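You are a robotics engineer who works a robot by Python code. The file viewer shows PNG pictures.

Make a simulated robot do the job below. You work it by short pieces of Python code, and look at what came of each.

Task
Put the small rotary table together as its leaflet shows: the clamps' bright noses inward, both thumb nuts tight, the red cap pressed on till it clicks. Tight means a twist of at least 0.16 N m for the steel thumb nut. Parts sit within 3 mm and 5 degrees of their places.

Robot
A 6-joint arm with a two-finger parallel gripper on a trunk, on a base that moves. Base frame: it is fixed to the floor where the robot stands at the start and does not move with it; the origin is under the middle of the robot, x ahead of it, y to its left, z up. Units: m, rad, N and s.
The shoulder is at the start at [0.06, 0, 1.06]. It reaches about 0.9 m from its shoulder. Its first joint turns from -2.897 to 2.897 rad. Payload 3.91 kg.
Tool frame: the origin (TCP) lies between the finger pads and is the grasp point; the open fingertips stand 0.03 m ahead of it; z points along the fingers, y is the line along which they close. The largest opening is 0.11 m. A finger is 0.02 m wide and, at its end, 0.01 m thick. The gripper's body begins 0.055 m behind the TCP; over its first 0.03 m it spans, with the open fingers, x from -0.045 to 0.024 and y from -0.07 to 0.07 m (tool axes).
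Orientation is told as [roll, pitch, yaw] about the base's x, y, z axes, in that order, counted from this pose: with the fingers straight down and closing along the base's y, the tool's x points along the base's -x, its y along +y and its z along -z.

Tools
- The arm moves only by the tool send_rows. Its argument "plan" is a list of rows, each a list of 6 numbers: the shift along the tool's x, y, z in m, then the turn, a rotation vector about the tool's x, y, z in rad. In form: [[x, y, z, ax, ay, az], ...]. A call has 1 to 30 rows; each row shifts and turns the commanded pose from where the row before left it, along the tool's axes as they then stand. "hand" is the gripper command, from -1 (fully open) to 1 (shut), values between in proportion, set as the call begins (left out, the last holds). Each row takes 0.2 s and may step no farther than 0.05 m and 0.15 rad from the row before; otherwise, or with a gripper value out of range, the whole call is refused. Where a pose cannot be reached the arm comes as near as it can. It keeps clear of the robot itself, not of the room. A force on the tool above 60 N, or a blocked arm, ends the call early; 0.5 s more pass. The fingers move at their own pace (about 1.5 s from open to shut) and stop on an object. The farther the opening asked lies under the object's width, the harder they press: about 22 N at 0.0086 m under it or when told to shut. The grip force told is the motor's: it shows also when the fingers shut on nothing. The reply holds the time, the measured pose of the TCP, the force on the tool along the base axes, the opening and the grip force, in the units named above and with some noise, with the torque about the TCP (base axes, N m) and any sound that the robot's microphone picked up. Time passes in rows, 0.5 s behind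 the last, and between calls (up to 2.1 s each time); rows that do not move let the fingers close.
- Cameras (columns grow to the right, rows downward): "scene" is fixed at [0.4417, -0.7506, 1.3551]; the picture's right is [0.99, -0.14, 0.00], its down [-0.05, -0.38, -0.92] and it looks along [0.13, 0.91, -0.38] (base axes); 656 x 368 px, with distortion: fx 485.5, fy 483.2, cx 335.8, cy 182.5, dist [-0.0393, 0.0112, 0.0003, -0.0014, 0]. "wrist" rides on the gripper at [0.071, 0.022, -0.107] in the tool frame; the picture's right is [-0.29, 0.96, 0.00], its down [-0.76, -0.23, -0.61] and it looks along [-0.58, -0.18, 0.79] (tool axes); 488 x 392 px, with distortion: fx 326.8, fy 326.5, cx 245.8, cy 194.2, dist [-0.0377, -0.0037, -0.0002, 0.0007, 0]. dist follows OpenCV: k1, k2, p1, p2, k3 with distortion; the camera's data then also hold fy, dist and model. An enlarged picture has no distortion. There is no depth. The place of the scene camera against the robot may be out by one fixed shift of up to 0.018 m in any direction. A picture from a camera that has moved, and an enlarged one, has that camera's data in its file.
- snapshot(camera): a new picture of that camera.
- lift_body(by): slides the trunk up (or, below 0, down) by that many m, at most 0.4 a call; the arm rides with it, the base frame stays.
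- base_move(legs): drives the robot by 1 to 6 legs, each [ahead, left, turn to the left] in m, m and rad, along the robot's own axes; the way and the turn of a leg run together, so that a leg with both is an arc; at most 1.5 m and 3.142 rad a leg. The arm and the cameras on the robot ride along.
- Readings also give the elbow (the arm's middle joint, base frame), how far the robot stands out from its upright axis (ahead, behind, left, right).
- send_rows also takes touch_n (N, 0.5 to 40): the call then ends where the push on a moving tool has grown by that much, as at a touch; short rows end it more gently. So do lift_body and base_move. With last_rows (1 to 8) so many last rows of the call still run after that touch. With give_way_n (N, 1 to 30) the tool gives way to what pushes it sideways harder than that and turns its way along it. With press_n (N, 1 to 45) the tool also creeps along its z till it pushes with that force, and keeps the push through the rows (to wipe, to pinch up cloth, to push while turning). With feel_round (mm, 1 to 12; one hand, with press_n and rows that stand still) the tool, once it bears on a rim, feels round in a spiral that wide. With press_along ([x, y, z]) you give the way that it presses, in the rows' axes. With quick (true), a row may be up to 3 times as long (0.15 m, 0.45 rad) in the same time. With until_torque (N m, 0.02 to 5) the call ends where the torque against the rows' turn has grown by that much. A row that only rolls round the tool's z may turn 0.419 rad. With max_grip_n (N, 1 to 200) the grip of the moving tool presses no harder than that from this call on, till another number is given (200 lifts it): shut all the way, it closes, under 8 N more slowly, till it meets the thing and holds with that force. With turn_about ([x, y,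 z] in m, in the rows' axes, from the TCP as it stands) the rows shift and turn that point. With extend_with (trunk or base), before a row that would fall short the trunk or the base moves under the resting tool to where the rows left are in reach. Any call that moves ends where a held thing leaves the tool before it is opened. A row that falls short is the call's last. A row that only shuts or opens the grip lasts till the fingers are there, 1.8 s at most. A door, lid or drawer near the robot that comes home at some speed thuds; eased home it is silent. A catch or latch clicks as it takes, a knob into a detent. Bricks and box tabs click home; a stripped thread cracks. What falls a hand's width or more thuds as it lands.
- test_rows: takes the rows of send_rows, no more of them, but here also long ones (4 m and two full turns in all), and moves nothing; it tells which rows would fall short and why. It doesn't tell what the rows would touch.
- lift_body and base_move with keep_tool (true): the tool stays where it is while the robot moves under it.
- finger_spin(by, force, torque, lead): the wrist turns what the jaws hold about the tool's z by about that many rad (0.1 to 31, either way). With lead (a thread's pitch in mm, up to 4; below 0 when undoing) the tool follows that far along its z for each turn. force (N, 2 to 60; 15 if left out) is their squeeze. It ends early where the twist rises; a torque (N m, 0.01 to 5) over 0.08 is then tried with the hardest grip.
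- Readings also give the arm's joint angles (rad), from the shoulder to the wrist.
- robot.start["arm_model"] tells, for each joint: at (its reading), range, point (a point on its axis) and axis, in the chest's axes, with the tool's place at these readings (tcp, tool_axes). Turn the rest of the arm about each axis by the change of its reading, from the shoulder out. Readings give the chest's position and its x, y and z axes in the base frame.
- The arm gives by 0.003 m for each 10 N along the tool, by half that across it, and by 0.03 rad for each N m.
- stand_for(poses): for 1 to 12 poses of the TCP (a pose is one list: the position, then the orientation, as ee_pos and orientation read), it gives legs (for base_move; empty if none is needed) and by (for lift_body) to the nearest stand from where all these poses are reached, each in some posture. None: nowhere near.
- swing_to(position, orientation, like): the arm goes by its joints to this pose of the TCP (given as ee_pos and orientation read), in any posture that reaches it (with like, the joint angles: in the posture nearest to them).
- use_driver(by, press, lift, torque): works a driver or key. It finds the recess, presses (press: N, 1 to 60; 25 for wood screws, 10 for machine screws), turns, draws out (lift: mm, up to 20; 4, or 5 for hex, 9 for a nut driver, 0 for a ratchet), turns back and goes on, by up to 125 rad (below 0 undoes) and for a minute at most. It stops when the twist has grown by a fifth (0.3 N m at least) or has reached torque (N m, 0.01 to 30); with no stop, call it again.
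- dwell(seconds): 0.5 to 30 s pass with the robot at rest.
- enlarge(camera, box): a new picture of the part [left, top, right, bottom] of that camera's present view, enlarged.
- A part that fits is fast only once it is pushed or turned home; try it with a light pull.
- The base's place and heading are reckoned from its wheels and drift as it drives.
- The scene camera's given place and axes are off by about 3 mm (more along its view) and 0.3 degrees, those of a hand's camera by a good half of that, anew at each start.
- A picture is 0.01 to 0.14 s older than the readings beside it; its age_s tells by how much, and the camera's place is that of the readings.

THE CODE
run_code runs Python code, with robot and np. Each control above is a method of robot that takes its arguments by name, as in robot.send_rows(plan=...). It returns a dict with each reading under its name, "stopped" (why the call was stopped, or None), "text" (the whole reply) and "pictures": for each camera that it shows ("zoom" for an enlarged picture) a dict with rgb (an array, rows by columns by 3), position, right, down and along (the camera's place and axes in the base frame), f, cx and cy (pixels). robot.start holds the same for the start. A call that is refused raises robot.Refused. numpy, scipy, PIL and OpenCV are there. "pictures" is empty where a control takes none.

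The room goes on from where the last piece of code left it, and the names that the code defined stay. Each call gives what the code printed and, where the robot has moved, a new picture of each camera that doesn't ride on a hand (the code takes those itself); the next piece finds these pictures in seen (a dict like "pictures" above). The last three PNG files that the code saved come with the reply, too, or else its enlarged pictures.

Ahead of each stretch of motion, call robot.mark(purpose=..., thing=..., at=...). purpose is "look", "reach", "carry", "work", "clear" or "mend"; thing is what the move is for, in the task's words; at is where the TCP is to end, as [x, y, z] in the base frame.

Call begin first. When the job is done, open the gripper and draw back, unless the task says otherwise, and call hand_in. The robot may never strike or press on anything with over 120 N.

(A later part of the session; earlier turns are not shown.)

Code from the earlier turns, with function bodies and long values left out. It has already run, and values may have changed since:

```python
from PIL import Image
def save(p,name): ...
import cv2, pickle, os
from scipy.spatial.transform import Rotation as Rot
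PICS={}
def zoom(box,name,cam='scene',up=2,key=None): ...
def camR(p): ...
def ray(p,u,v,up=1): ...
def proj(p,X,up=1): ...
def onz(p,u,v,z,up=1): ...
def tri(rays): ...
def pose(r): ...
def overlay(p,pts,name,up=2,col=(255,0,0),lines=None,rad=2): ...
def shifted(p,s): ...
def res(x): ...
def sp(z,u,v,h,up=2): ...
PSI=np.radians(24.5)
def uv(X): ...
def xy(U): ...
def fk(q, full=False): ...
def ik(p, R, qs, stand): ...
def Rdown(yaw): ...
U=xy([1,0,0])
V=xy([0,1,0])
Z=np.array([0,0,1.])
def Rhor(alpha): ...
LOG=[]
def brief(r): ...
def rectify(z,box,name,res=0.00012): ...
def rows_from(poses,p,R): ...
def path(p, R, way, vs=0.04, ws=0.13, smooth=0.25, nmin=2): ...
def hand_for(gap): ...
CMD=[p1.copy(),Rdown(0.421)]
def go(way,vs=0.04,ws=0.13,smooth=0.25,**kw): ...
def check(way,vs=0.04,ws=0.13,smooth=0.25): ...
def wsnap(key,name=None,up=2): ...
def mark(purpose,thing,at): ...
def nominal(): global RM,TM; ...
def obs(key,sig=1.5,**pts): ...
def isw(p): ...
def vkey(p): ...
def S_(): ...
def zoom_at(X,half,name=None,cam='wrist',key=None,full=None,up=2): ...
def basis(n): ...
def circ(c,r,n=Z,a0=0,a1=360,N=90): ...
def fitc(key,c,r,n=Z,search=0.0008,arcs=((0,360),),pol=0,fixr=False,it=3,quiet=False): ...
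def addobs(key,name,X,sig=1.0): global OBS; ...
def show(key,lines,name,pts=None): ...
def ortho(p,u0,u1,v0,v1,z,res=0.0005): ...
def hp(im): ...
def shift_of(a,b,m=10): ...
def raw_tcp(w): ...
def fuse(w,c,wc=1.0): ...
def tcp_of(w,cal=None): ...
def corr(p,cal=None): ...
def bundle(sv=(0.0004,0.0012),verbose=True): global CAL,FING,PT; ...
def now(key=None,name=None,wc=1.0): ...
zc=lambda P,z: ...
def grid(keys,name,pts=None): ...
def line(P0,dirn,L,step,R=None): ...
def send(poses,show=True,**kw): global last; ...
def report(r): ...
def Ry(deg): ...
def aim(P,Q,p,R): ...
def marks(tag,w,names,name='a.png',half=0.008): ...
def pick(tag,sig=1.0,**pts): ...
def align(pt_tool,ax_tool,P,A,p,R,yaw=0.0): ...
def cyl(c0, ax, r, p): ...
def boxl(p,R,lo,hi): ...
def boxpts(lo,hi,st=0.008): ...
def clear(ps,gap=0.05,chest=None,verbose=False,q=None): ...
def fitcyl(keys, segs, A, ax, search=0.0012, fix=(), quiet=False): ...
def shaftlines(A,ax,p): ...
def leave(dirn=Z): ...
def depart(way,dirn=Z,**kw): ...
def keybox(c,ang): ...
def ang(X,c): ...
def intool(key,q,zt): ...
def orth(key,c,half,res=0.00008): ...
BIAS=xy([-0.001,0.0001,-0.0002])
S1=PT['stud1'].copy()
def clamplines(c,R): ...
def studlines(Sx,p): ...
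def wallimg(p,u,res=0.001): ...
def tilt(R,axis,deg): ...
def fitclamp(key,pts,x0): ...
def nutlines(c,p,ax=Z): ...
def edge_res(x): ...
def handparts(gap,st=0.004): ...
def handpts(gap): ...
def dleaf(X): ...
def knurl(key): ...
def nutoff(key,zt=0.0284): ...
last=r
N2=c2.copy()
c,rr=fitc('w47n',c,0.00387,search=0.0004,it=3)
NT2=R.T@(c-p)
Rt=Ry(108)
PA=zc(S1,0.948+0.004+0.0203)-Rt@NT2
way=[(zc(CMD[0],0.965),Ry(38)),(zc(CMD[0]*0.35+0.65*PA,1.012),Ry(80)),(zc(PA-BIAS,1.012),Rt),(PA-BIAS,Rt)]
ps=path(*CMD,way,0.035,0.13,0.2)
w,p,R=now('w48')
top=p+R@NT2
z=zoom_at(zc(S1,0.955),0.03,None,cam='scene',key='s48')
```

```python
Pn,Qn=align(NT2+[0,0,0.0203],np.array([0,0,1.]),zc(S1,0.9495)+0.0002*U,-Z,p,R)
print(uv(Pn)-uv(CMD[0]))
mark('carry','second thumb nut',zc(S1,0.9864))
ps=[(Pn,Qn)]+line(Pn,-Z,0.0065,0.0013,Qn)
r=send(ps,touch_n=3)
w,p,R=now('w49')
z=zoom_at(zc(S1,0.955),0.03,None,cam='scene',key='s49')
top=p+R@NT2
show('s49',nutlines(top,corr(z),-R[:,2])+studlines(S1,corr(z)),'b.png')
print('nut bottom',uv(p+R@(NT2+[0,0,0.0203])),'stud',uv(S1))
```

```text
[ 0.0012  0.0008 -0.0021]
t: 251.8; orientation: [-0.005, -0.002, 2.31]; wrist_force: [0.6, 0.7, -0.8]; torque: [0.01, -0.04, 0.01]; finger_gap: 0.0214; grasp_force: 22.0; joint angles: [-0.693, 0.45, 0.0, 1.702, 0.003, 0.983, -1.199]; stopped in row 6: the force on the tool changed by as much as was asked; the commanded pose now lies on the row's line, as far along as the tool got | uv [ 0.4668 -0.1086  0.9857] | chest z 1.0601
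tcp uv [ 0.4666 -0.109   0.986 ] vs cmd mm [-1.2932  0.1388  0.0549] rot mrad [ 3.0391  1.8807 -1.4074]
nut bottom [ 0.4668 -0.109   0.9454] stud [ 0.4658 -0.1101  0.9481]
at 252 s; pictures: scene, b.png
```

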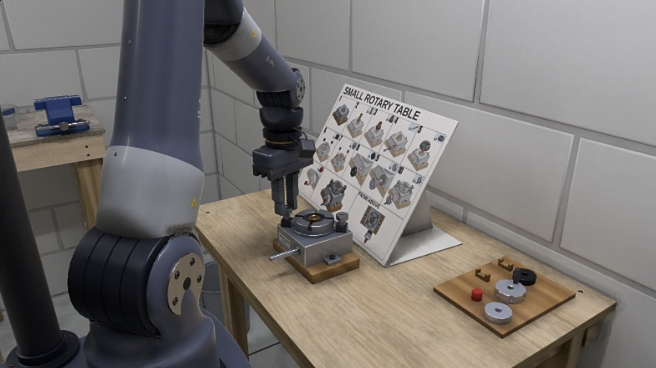

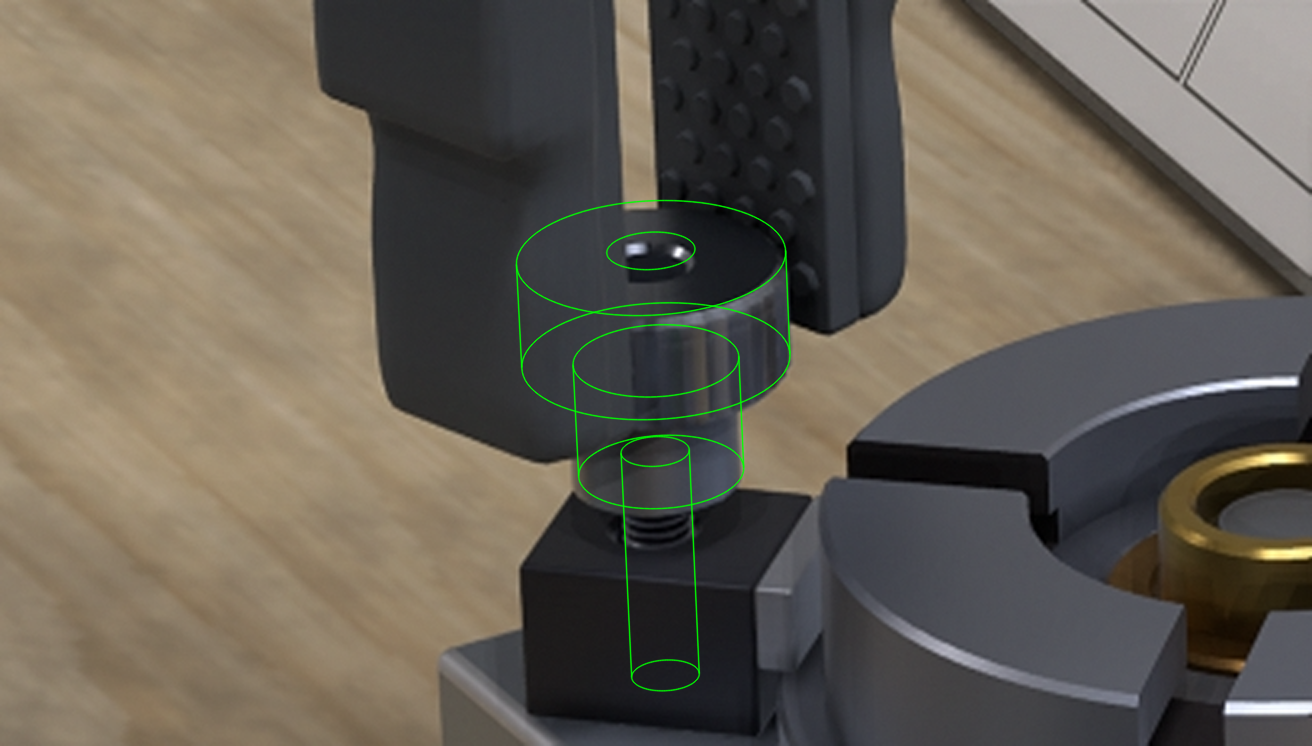

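```python
def Rz_(a): return Rot.from_rotvec([0,0,a]).as_matrix()
clear([(CMD[0],CMD[1]@Rz_(a)) for a in np.arange(0,4.0,0.2)],0.03)
clear([(CMD[0]-0.004*Z,CMD[1]@Rz_(a)) for a in np.arange(0,-1.7,-0.2)],0.03)
def roll(ang,pre=0,**kw):
    global last
    n=int(np.ceil(abs(ang)/0.41)); j0=last['joint angles'][-1]
    r=robot.send_rows(plan=[[0]*6]*pre+[[0,0,0,0,0,float(ang/n)]]*n,**kw); last=r; LOG.append(r); pm,Rm=pose(r)
    if r['stopped']: CMD[0],CMD[1]=pm-BIAS,Rm
    else:
        CMD[1]=CMD[1]@Rz_(ang)
        if kw.get('press_n'): CMD[0]=zc(CMD[0],(pm-BIAS)[2])
    report(r); return r
mark('work','second thumb nut',zc(S1,0.9853))
r=roll(4.0,press_n=3,until_torque=0.09)
w,p,R=now('w50')
z=zoom_at(zc(S1,0.955),0.03,None,cam='scene',key='s50')
top=p+R@NT2
show('s50',nutlines(top,corr(z),-R[:,2])+studlines(S1,corr(z)),'b.png')
```

```text
20 rows; clear: leaflet-hand 0.138 leaflet-forearm 0.231 wall 0.323 table 0.096 ikerr 0.0000 q end [-0.69  0.46  1.69 -0.    0.99  2.6 ]
9 rows; clear: leaflet-hand 0.136 leaflet-forearm 0.229 wall 0.290 table 0.092 ikerr 0.0000 q end [-0.69  0.46  1.7  -0.    0.98 -2.8 ]
t: 254.7; orientation: [0.003, 0.006, -1.689]; wrist_force: [-0.4, -0.7, 1.9]; torque: [0.02, -0.01, 0.0]; finger_gap: 0.0214; grasp_force: 22.2; joint angles: [-0.693, 0.452, 0.0, 1.703, 0.0, 0.981, 2.801] | uv [ 0.4669 -0.1103  0.9843] | chest z 1.0601
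tcp uv [ 0.4663 -0.1098  0.9845] vs cmd mm [-1.5043 -0.5952  0.0301] rot mrad [ 2.0506 -1.2098 -0.7647]
at 255 s; pictures: scene, b.png
```

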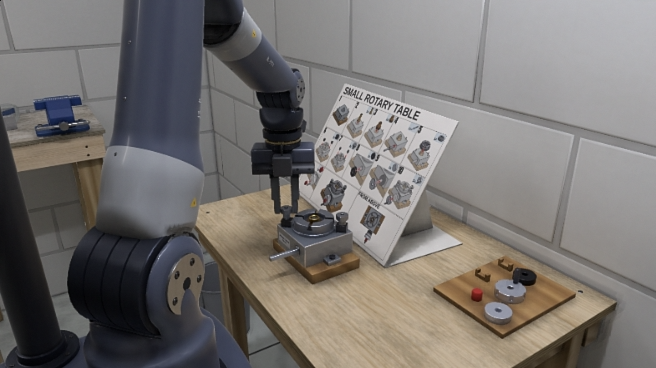

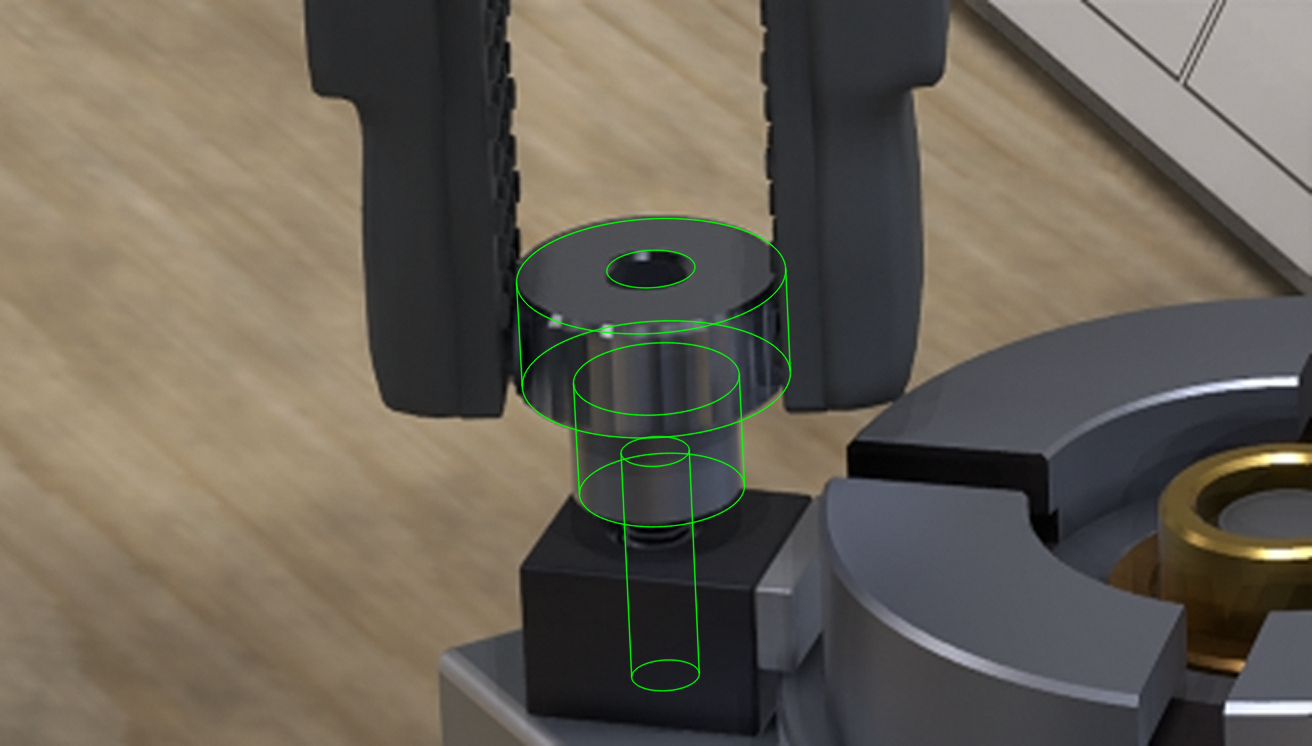

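```python
def windback(ztcp,jto=-2.8,gap=0.030):
    send([tuple(CMD)],hand=hand_for(gap),show=False)
    global last
    ang=jto-last['joint angles'][-1]; n=int(np.ceil((abs(ang)-0.14)/0.415)); dz=CMD[0][2]-(ztcp-BIAS[2])
    rows=[[0,0,float(dz),0,0,-0.14]]+[[0,0,0,0,0,float((ang+0.14)/n)]]*n
    r=robot.send_rows(plan=rows); last=r; LOG.append(r); report(r); assert not r['stopped']
    CMD[0]=zc(CMD[0],ztcp-BIAS[2]); CMD[1]=CMD[1]@Rz_(ang)
    send([tuple(CMD)],hand=1.0,show=False)
mark('work','second thumb nut',zc(S1,0.982))
ztop=0.9645
for k in range(2):
    windback(ztop+0.0203)
    r=roll(5.6,press_n=3,until_torque=0.09); ztop-=0.0009
    if r['stopped']: break
w,p,R=now('w51')
z=zoom_at(zc(S1,0.955),0.03,None,cam='scene',key='s51')
show('s51',nutlines(zc(S1,ztop),corr(z))+studlines(S1,corr(z)),'b.png'); print(ztop)
```

```text
t: 258.7; orientation: [-0.007, 0.003, -2.366]; wrist_force: [-0.3, -0.3, 0.2]; torque: [-0.04, 0.0, -0.02]; finger_gap: 0.0302; grasp_force: 0.1; joint angles: [-0.693, 0.452, 0.0, 1.703, 0.005, 0.981, -2.806] | uv [ 0.465  -0.1091  0.9851] | chest z 1.0601
t: 263.0; orientation: [0.002, 0.002, -1.684]; wrist_force: [4.4, -0.7, 1.9]; torque: [-0.01, -0.07, 0.01]; finger_gap: 0.0213; grasp_force: 22.0; joint angles: [-0.695, 0.454, 0.0, 1.705, -0.003, 0.977, 2.803] | uv [ 0.4649 -0.1099  0.9836] | chest z 1.0601
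t: 266.9; orientation: [-0.002, -0.001, -2.359]; wrist_force: [-0.2, 0.2, 0.3]; torque: [0.0, -0.02, 0.01]; finger_gap: 0.0303; grasp_force: 0.0; joint angles: [-0.695, 0.457, 0.0, 1.703, 0.0, 0.979, -2.806] | uv [ 0.4646 -0.109   0.9824] | chest z 1.0601
t: 271.3; orientation: [0.005, 0.003, -1.685]; wrist_force: [3.7, -1.0, 1.8]; torque: [0.01, 0.03, 0.03]; finger_gap: 0.0214; grasp_force: 22.1; joint angles: [-0.695, 0.457, 0.0, 1.709, -0.003, 0.972, 2.803] | uv [ 0.4648 -0.1103  0.981 ] | chest z 1.0601
tcp uv [ 0.4659 -0.1099  0.9811] vs cmd mm [-1.9956 -0.7054 -0.1285] rot mrad [-0.7922 -2.8558 -7.4611]
0.9627
at 271 s; pictures: scene, b.png
```

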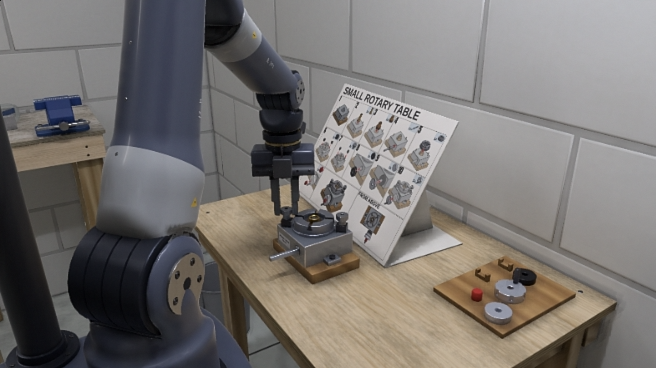

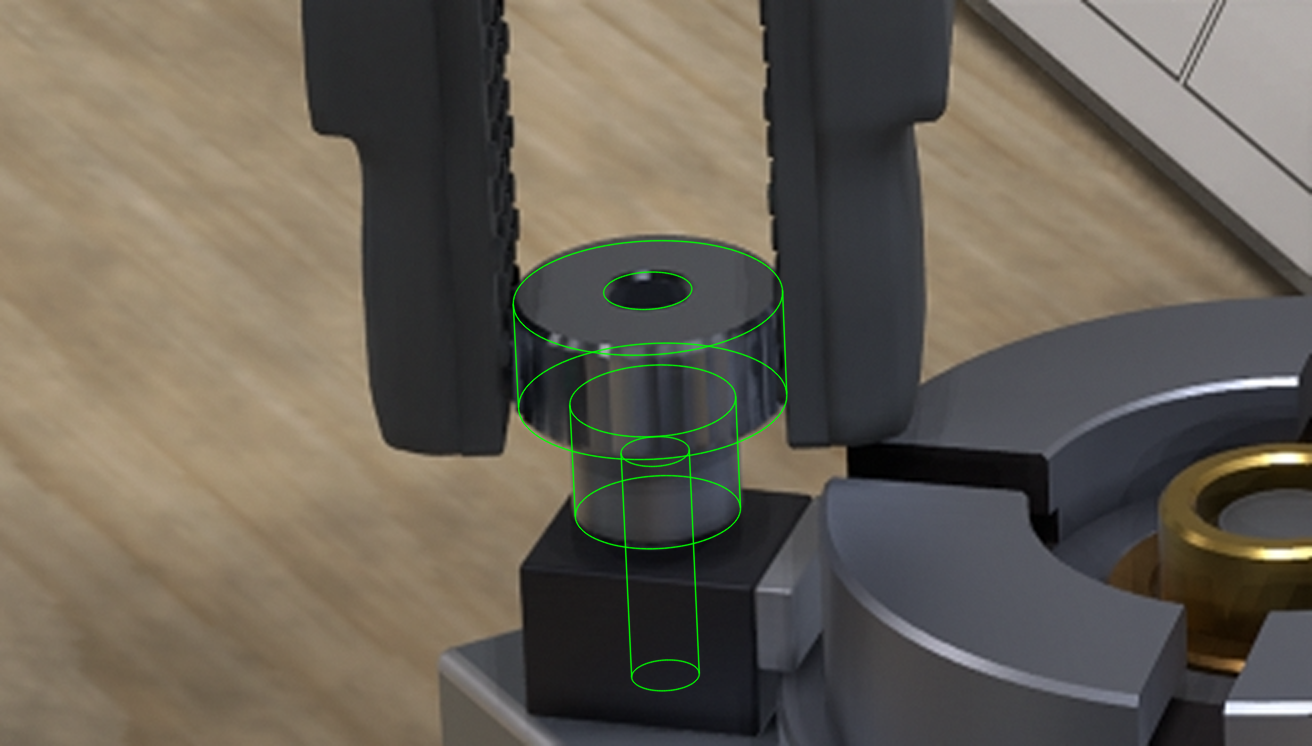

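```python
def windback(ztcp,jto=-2.8,gap=0.030,dxy=np.zeros(3)):
    global last
    send([tuple(CMD)],hand=hand_for(gap),show=False)
    ang=jto-last['joint angles'][-1]; n=int(np.ceil((abs(ang)-0.14)/0.415)); Pn=zc(CMD[0]+dxy,ztcp-BIAS[2]); d=CMD[1].T@(Pn-CMD[0])
    rows=[[*map(float,d),0,0,-0.14]]+[[0,0,0,0,0,float((ang+0.14)/n)]]*n
    r=robot.send_rows(plan=rows); last=r; LOG.append(r); report(r); assert not r['stopped']
    CMD[0]=Pn; CMD[1]=CMD[1]@Rz_(ang)
    send([tuple(CMD)],hand=1.0,show=False)
ztop=0.963
for k in range(2):
    windback(ztop+0.021,dxy=np.array([0.0007,-0.0001,0])*(k==0))
    r=roll(5.6,press_n=3,until_torque=0.09); ztop-=0.0009
    if r['stopped']: break
w,p,R=now('w52')
z=zoom_at(zc(S1,0.955),0.03,None,cam='scene',key='s52')
show('s52',nutlines(zc(S1,0.9615),corr(z))+studlines(S1,corr(z)),'b.png'); print(ztop)
```

```text
t: 276.0; orientation: [0.003, 0.003, -2.357]; wrist_force: [-0.1, 1.2, -0.5]; torque: [0.01, 0.01, -0.02]; finger_gap: 0.0297; grasp_force: 0.1; joint angles: [-0.693, 0.454, 0.0, 1.702, -0.002, 0.983, -2.813] | uv [ 0.4653 -0.1096  0.9839] | chest z 1.0601
t: 280.2; orientation: [0.002, 0.005, -1.672]; wrist_force: [0.8, -1.2, 2.3]; torque: [0.0, 0.03, 0.02]; finger_gap: 0.0215; grasp_force: 22.3; joint angles: [-0.693, 0.456, 0.0, 1.705, 0.0, 0.976, 2.786] | uv [ 0.465  -0.1107  0.9823] | chest z 1.0601
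t: 284.2; orientation: [0.0, 0.002, -2.367]; wrist_force: [1.2, -0.4, 0.1]; torque: [0.01, 0.0, 0.02]; finger_gap: 0.0303; grasp_force: 0.0; joint angles: [-0.695, 0.456, 0.0, 1.705, 0.0, 0.977, -2.801] | uv [ 0.4651 -0.1106  0.9827] | chest z 1.0601
t: 288.1; orientation: [-0.003, 0.001, -0.596]; wrist_force: [0.7, 0.3, -0.3]; torque: [0.03, -0.04, -0.03]; finger_gap: 0.0216; grasp_force: 21.9; joint angles: [-0.691, 0.461, 0.0, 1.703, 0.003, 0.976, 1.707]; stopped in row 13: the torque grew by the amount asked; the commanded pose is now the measured one | uv [ 0.4665 -0.1093  0.9816] | chest z 1.0601
tcp uv [ 0.466  -0.1094  0.9811] vs cmd mm [-1.5039 -0.0633 -0.6936] rot mrad [ 1.9913 -0.5939 -0.3454]
0.9611999999999999
at 288 s; pictures: scene, b.png
```

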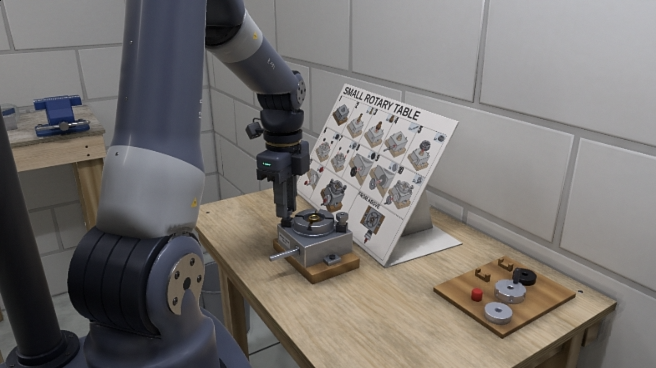

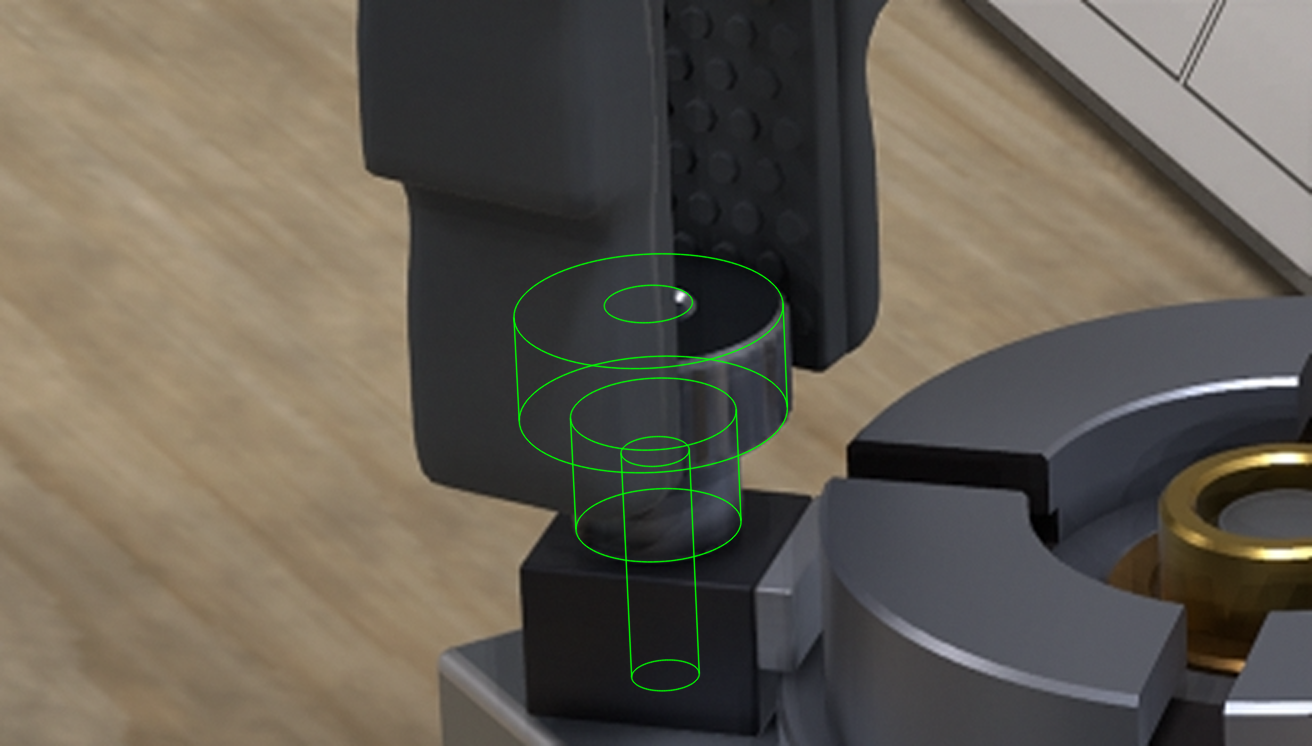

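```python
NUTAT=1
z=zoom_at(zc(S1,0.9615),0.02,None,key='w52n',full=w)
Pn,Qn=aim(zc(S1,0.9935),CMD[1],p,CMD[1])
yaw=np.degrees(np.arctan2(-R[1,0],-R[0,0])-PSI); print(yaw)
Qn=Ry(yaw)
mark('reach','second thumb nut',zc(S1,0.9935))
r=send(depart([(Pn,Qn)],vs=0.012),hand=hand_for(0.028))
r=send([tuple(CMD)],hand=hand_for(0.012))
w,p,R=now('w53')
z=zoom_at(zc(S1,0.9615),0.02,'a.png',key='w53n',full=w)
print(nutoff('w53n',0.032)*1000)
z=zoom_at(zc(S1,0.955),0.03,None,cam='scene',key='s53')
show('s53',nutlines(zc(S1,0.9615),corr(z))+studlines(S1,corr(z)),'b.png')
```

```text
-58.66792679048806
t: 289.6; orientation: [-0.003, 0.001, -0.596]; wrist_force: [-0.7, 0.8, -0.1]; torque: [0.03, 0.04, 0.01]; finger_gap: 0.0286; grasp_force: 0.0; joint angles: [-0.691, 0.44, 0.0, 1.689, 0.003, 1.014, 1.707] | uv [ 0.4664 -0.1096  0.9948] | chest z 1.0601
t: 290.4; orientation: [0.005, 0.005, -0.598]; wrist_force: [-0.5, 0.2, -1.1]; mean force: [-0.09, 0.06, 0.19]; torque: [0.01, -0.02, -0.03]; finger_gap: 0.0124; grasp_force: 0.1; joint angles: [-0.689, 0.435, 0.0, 1.695, 0.005, 1.005, 1.705] | uv [ 0.4661 -0.1096  0.9953] | chest z 1.0601
tcp uv [ 0.4658 -0.1098  0.9945] vs cmd mm [-1.5786  0.1846  0.2564] rot mrad [ 7.4595  1.566  -1.0592]
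[ 0.537   0.6922 32.    ]
at 290 s; pictures: scene, a.png, b.png
```

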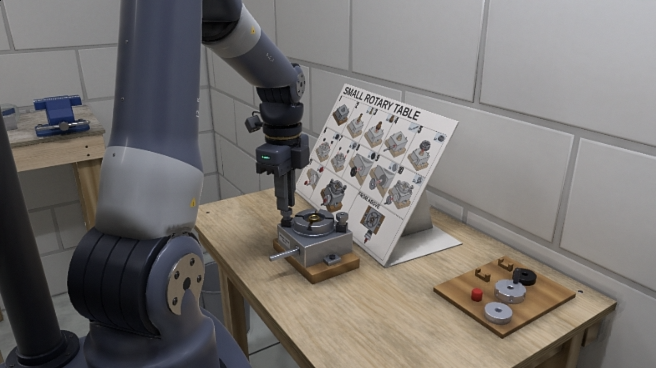

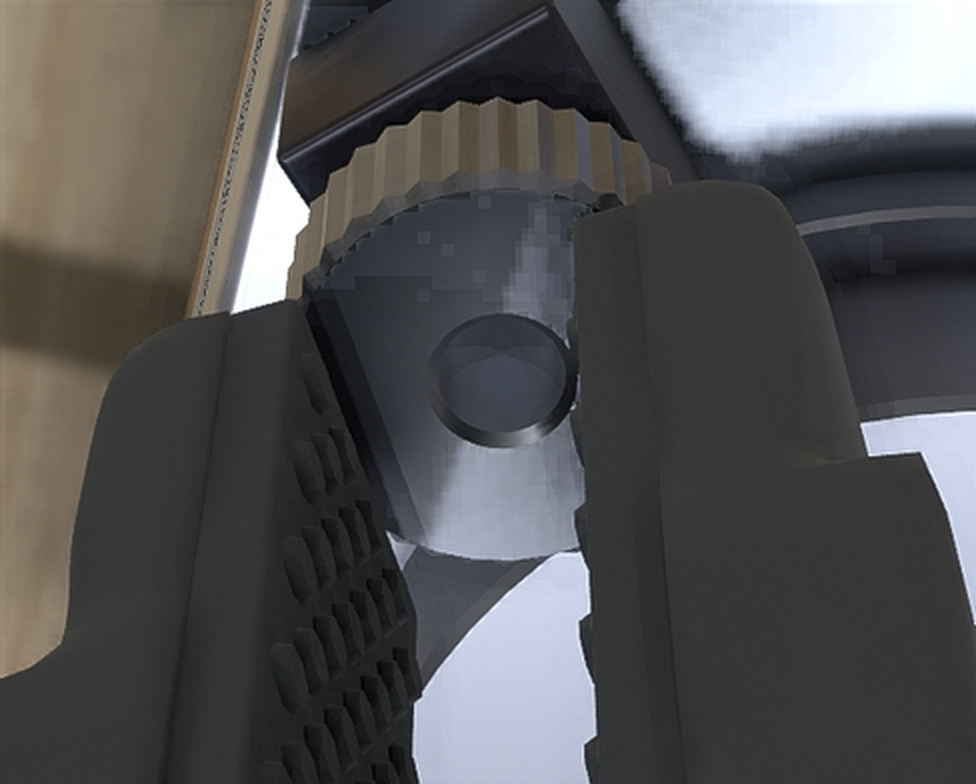

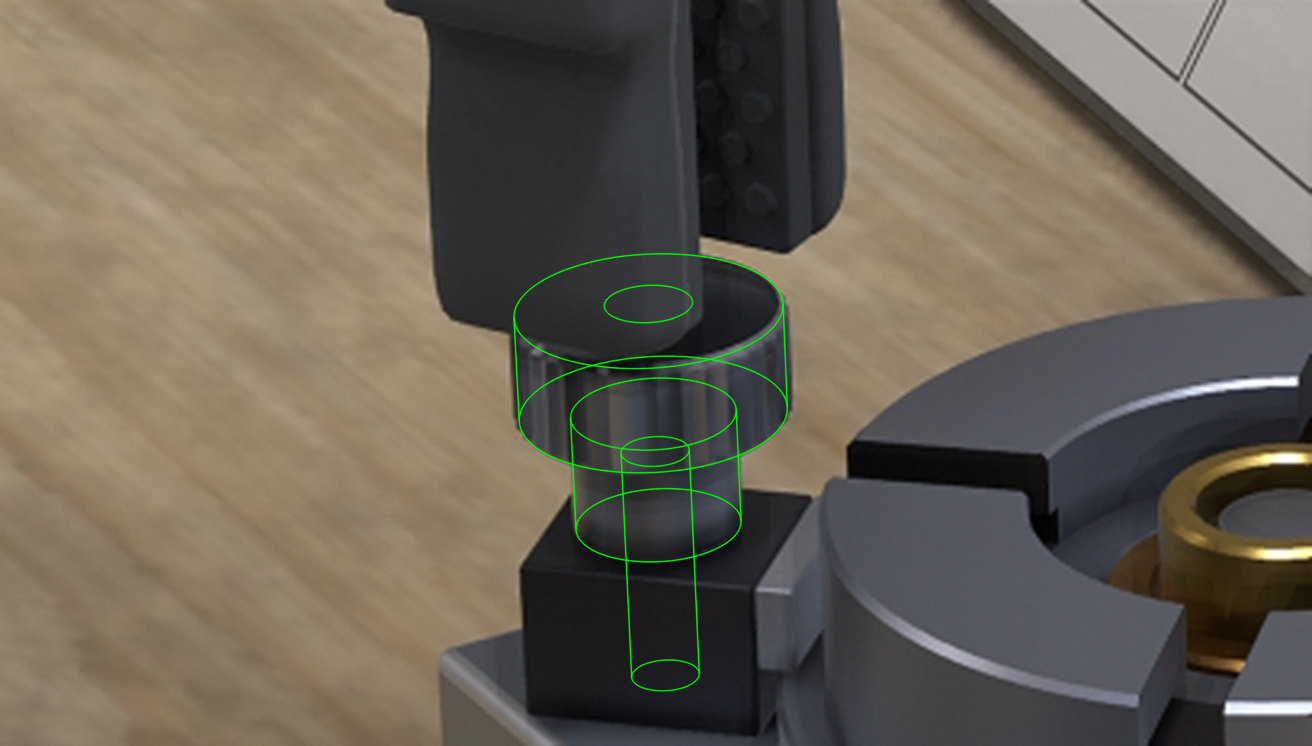

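```python
def knurl(key,Sx=None):
    Sx=S1 if Sx is None else Sx
    c,_=fitc(key,zc(Sx,0.9615),0.00387,search=0.0015,quiet=True); z_=corr(PICS[key]); pt,Rt_=tcp_of(PICS[key])
    az=np.arctan2(*uv(z_['position']-c)[[1,0]]); t=az+np.radians(np.arange(-50,50,0.1)); zz=np.arange(-0.011,-0.0002,0.00005)
    X=c+0.0113*(np.cos(t)[None,:,None]*U+np.sin(t)[None,:,None]*V)+zz[:,None,None]*Z; q=proj(z_,X.reshape(-1,3)).astype(np.float32)
    im=cv2.remap(z_['rgb'],q[:,0].reshape(len(zz),-1),q[:,1].reshape(len(zz),-1),cv2.INTER_CUBIC)
    for a in range(-360,360,10):
        x=int((a-np.degrees(t[0]))*10)
        if 0<=x<1000: cv2.line(im,(x,0),(x,12),(0,255,0),1); cv2.putText(im,str(a),(x,24),0,0.4,(0,255,0),1)
    return (255*(im/255.)**0.6).astype(np.uint8)
for l in LOG:
    if l['stopped'] and 'torque' in l['stopped']: print(l['t'] if 't' in l else '', l['stopped'], l['joint angles'][-1], l['torque'], l['wrist_force'])
```

```text
239.2 stopped in row 2: the torque grew by the amount asked; the commanded pose is now the measured one 1.054 [0.0, 0.05, 0.01] [-1.1, 1.6, 3.6]
242.2 stopped in row 9: the torque grew by the amount asked; the commanded pose is now the measured one 1.065 [0.05, 0.05, 0.0] [0.3, 1.3, 3.4]
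288.1 stopped in row 13: the torque grew by the amount asked; the commanded pose is now the measured one 1.707 [0.03, -0.04, -0.03] [0.7, 0.3, -0.3]
at 290 s; pictures: none, as the robot has not moved
```

```python
mark('work','second thumb nut',zc(S1,0.9895))
rows=[[0,0.0005,0.0035,0,0,0]]+[[0]*6]*7+[[0,0,0,0,0,0.005]]*8+[[0,0,0,0,0,0.01]]*14
r=robot.send_rows(plan=rows,press_n=45,until_torque=0.25); last=r; LOG.append(r); report(r)
pm,Rm=pose(r); CMD[0],CMD[1]=pm-BIAS,Rm
w,p,R=now('w54',wc=0)
z=zoom_at(zc(S1,0.9615),0.02,'a.png',key='w54n',full=w)
Image.fromarray(np.vstack([knurl('w52n'),knurl('w53n'),knurl('w54n')])).save('b.png')
```

```text
t: 299.9; orientation: [0.001, 0.003, -0.742]; wrist_force: [0.7, 0.2, 2.7]; torque: [0.0, 0.01, 0.0]; finger_gap: 0.0124; grasp_force: 0.1; joint angles: [-0.691, 0.447, 0.0, 1.689, 0.002, 1.002, 1.854]; stopped in row 29: the torque grew by the amount asked; the commanded pose is now the measured one | uv [ 0.4679 -0.1088  0.9905] | chest z 1.0584
tcp uv [ 0.4682 -0.1091  0.9904] vs cmd mm [-0.6834 -0.1508 -0.3375] rot mrad [ 0.3963 -1.4712 -1.0587]
at 300 s; pictures: scene, a.png, b.png
```

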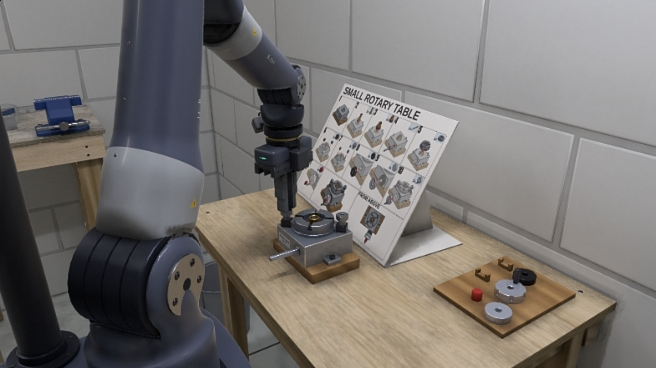

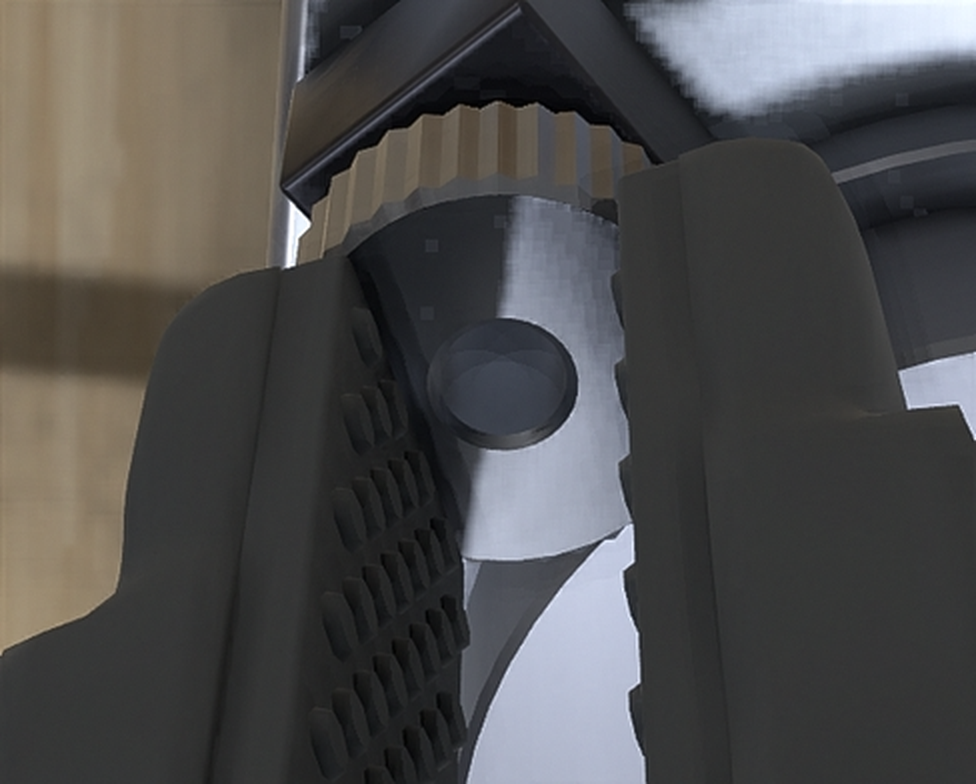

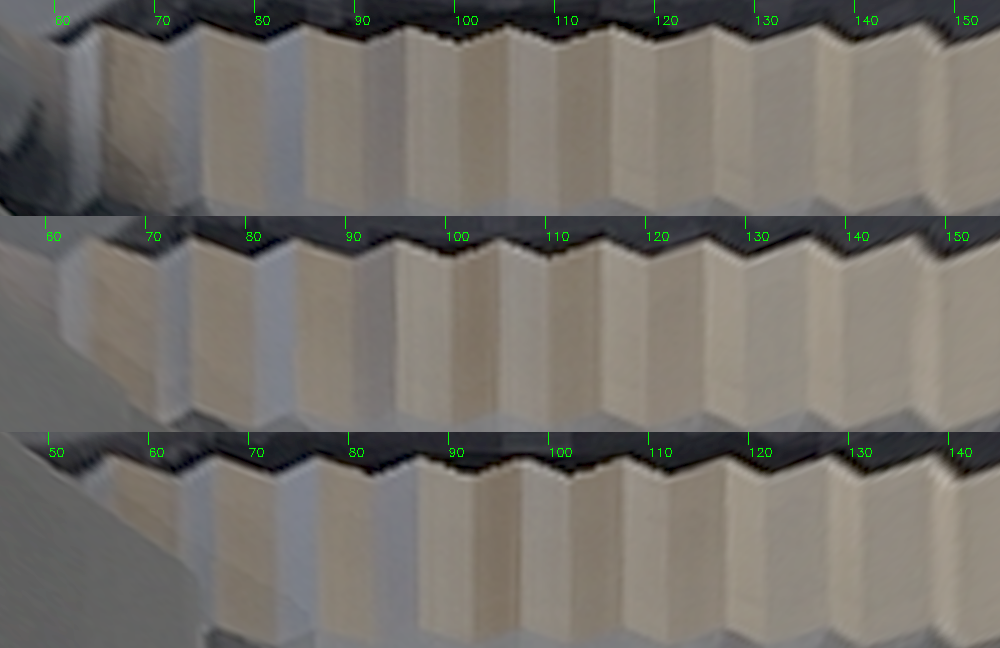

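```python
for l in LOG:
    if 150<l['t']<246: print(l['t'],'J7',l['joint angles'][-1],'gap',l['finger_gap'],'F',l['wrist_force'],'T',l['torque'],'z',l['ee_pos'][2],(l['stopped'] or '')[:60])
print([k for k in PICS if k.startswith('w3') or k.startswith('w4')])
```

```text
168.7 J7 2.611 gap 0.0348 F [0.3, -0.1, 0.5] T [-0.01, -0.02, 0.02] z 0.9818 
204.4 J7 1.194 gap 0.0348 F [0.3, 0.1, -0.1] T [-0.04, 0.01, 0.02] z 0.9808 
205.1 J7 1.19 gap 0.0216 F [0.4, 3.1, 0.7] T [0.0, -0.01, 0.0] z 0.9809 
209.7 J7 1.904 gap 0.0217 F [-0.7, -0.3, -0.3] T [0.04, 0.05, 0.16] z 0.9813 
216.4 J7 2.353 gap 0.0213 F [0.7, -0.1, -0.3] T [-0.04, 0.06, 0.09] z 0.9801 
219.5 J7 1.141 gap 0.0292 F [-0.2, -0.8, -0.3] T [-0.02, 0.0, 0.01] z 0.9802 
220.0 J7 1.141 gap 0.0217 F [-1.0, -0.2, 0.1] T [0.04, -0.03, 0.01] z 0.9805 
223.7 J7 1.639 gap 0.0212 F [-0.7, -1.7, -0.1] T [-0.1, 0.08, 0.05] z 0.9803 
225.4 J7 1.641 gap 0.0212 F [-1.4, -1.1, -12.4] T [-0.05, 0.05, -0.03] z 0.9849 
229.2 J7 0.916 gap 0.0283 F [0.4, -0.7, 0.6] T [-0.03, 0.01, -0.02] z 0.9719 
229.8 J7 0.92 gap 0.0215 F [-0.9, -2.2, 0.5] T [-0.11, 0.02, 0.02] z 0.9722 
233.7 J7 1.525 gap 0.0215 F [-0.1, -2.0, 1.3] T [-0.01, -0.02, 0.15] z 0.9723 
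235.6 J7 1.042 gap 0.0282 F [-0.4, 0.2, 0.0] T [0.04, 0.01, 0.0] z 0.9936 
236.2 J7 1.042 gap 0.0155 F [0.5, -0.9, -0.5] T [-0.02, 0.01, 0.02] z 0.9937 
237.0 J7 1.042 gap 0.0124 F [-0.3, 0.3, 0.4] T [-0.02, -0.01, -0.02] z 0.9908 
238.4 J7 1.045 gap 0.0125 F [-2.7, -2.3, 40.1] T [-0.3, 0.15, -0.01] z 0.9901 
239.2 J7 1.054 gap 0.012 F [-1.1, 1.6, 3.6] T [0.0, 0.05, 0.01] z 0.9892 stopped in row 2: the torque grew by the amount asked; the c
242.2 J7 1.065 gap 0.0121 F [0.3, 1.3, 3.4] T [0.05, 0.05, 0.0] z 0.9901 stopped in row 9: the torque grew by the amount asked; the c
245.0 J7 0.206 gap 0.036 F [-0.1, -0.9, 0.3] T [-0.03, -0.02, -0.02] z 0.9357 
['w3', 'w3h', 'w3s', 'w3p', 'w3s1', 'w3s2', 'w3hole', 'w3t', 'w3c', 'w3n2', 'w4', 'w4s', 'w4g', 'w30', 'w30z', 'w31', 'w32', 'w32n', 'w34', 'w34n', 'w35', 'w35n', 'w36', 'w36n', 'w37', 'w37n', 'w38', 'w38n', 'w39', 'w39n', 'w40', 'w40n', 'w41', 'w41n', 'w42', 'w42n', 'w43', 'w43n', 'w44', 'w44n', 'w45', 'w45n', 'w46', 'w46n', 'w47', 'w47n', 'w48', 'w48n', 'w49']
at 300 s; pictures: none, as the robot has not moved
```

```python
off=nutoff('w54n',0.0288); print(off*1000)
rows=[[float(off[0]),float(off[1]),0,0,0,0]]+[[0]*6]*7+[[0,0,0,0,0,0.01]]*20
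r=robot.send_rows(plan=rows,press_n=45,until_torque=0.31); last=r; LOG.append(r); report(r)
pm,Rm=pose(r)
if r['stopped']: CMD[0],CMD[1]=pm-BIAS,Rm
w,p,R=now('w55',wc=0)
z=zoom_at(zc(S1,0.9615),0.02,'a.png',key='w55n',full=w)
Image.fromarray(np.vstack([knurl('w53n'),knurl('w54n'),knurl('w55n')])).save('b.png')
```

```text
[ 0.1525 -1.8479 28.8   ]
t: 305.5; orientation: [-0.002, 0.002, -0.814]; wrist_force: [0.8, 1.0, 1.8]; torque: [0.02, 0.01, -0.04]; finger_gap: 0.0124; grasp_force: 0.1; joint angles: [-0.689, 0.452, 0.0, 1.679, 0.003, 1.011, 1.923]; stopped in row 18: the torque grew by the amount asked; the commanded pose is now the measured one | uv [ 0.4698 -0.1083  0.9902] | chest z 1.0582
tcp uv [ 0.4694 -0.1081  0.9899] vs cmd mm [-1.3991  0.227  -0.5164] rot mrad [ 0.2731 -0.0196 -0.65  ]
at 306 s; pictures: scene, a.png, b.png
```

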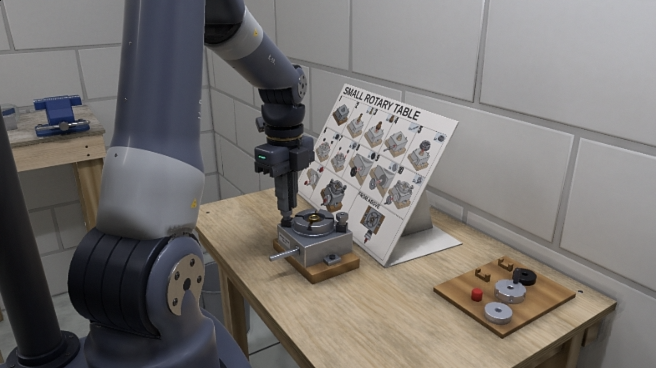

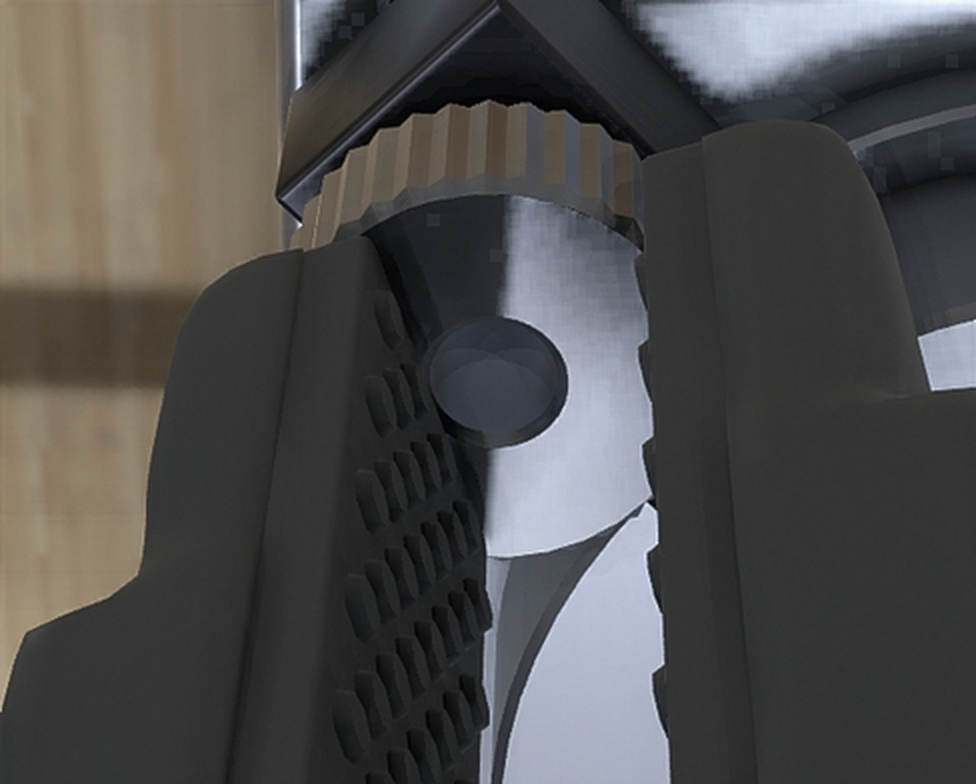

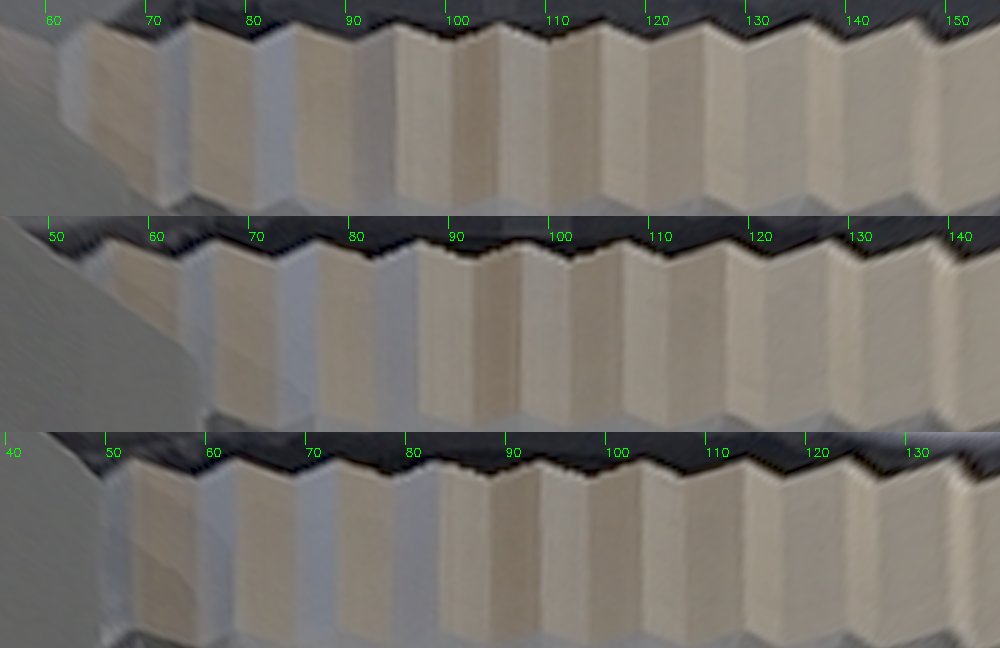

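```python
z=zoom([296,135,430,225],'a.png','scene',up=2)
z=zoom([460,250,550,330],'b.png','scene',up=2,key='s56t')
print([k for k in PICS if 'lea' in k.lower() or k.startswith('L')], [k for k in PICS][:60])
import os; print(os.listdir('.'))
```

```text
['sleaf1', 'sleaf2'] ['w0a', 'w0b', 'w0c', 's_fing0', 's0', 'z1', 'z2', 'z3', 'z4', 'z5', 'z6', 'z7', 'w1', 's_fing1', 'w1a', 'w1b', 'w2', 'w2h', 'w2t', 'w2c', 'w2tray', 'w2h1', 'w2h2', 'w2h3', 'w2n', 's_grip2', 's_fing2', 'w3', 'w3h', 'w3s', 'w3p', 'w3s1', 'w3s2', 'w3hole', 'w3t', 'w3c', 's_fing3', 'wfL', 'wfR', 'w3n2', 'w4', 'w4s', 'w4g', 's4', 'w5', 'w5s', 'w6', 'w6z', 's6', 'w6s1', 'w6n1', 'w6n2', 'w6t', 'w6tray', 's7', 's7g', 'w8', 'w8g', 's8', 'w8scr']
['now.json', '.link', '.new', 'a.png', '.mark', 'c.png', '.shown', 'printed.txt', 'pics', 'b.png']
at 306 s; pictures: a.png, b.png
```

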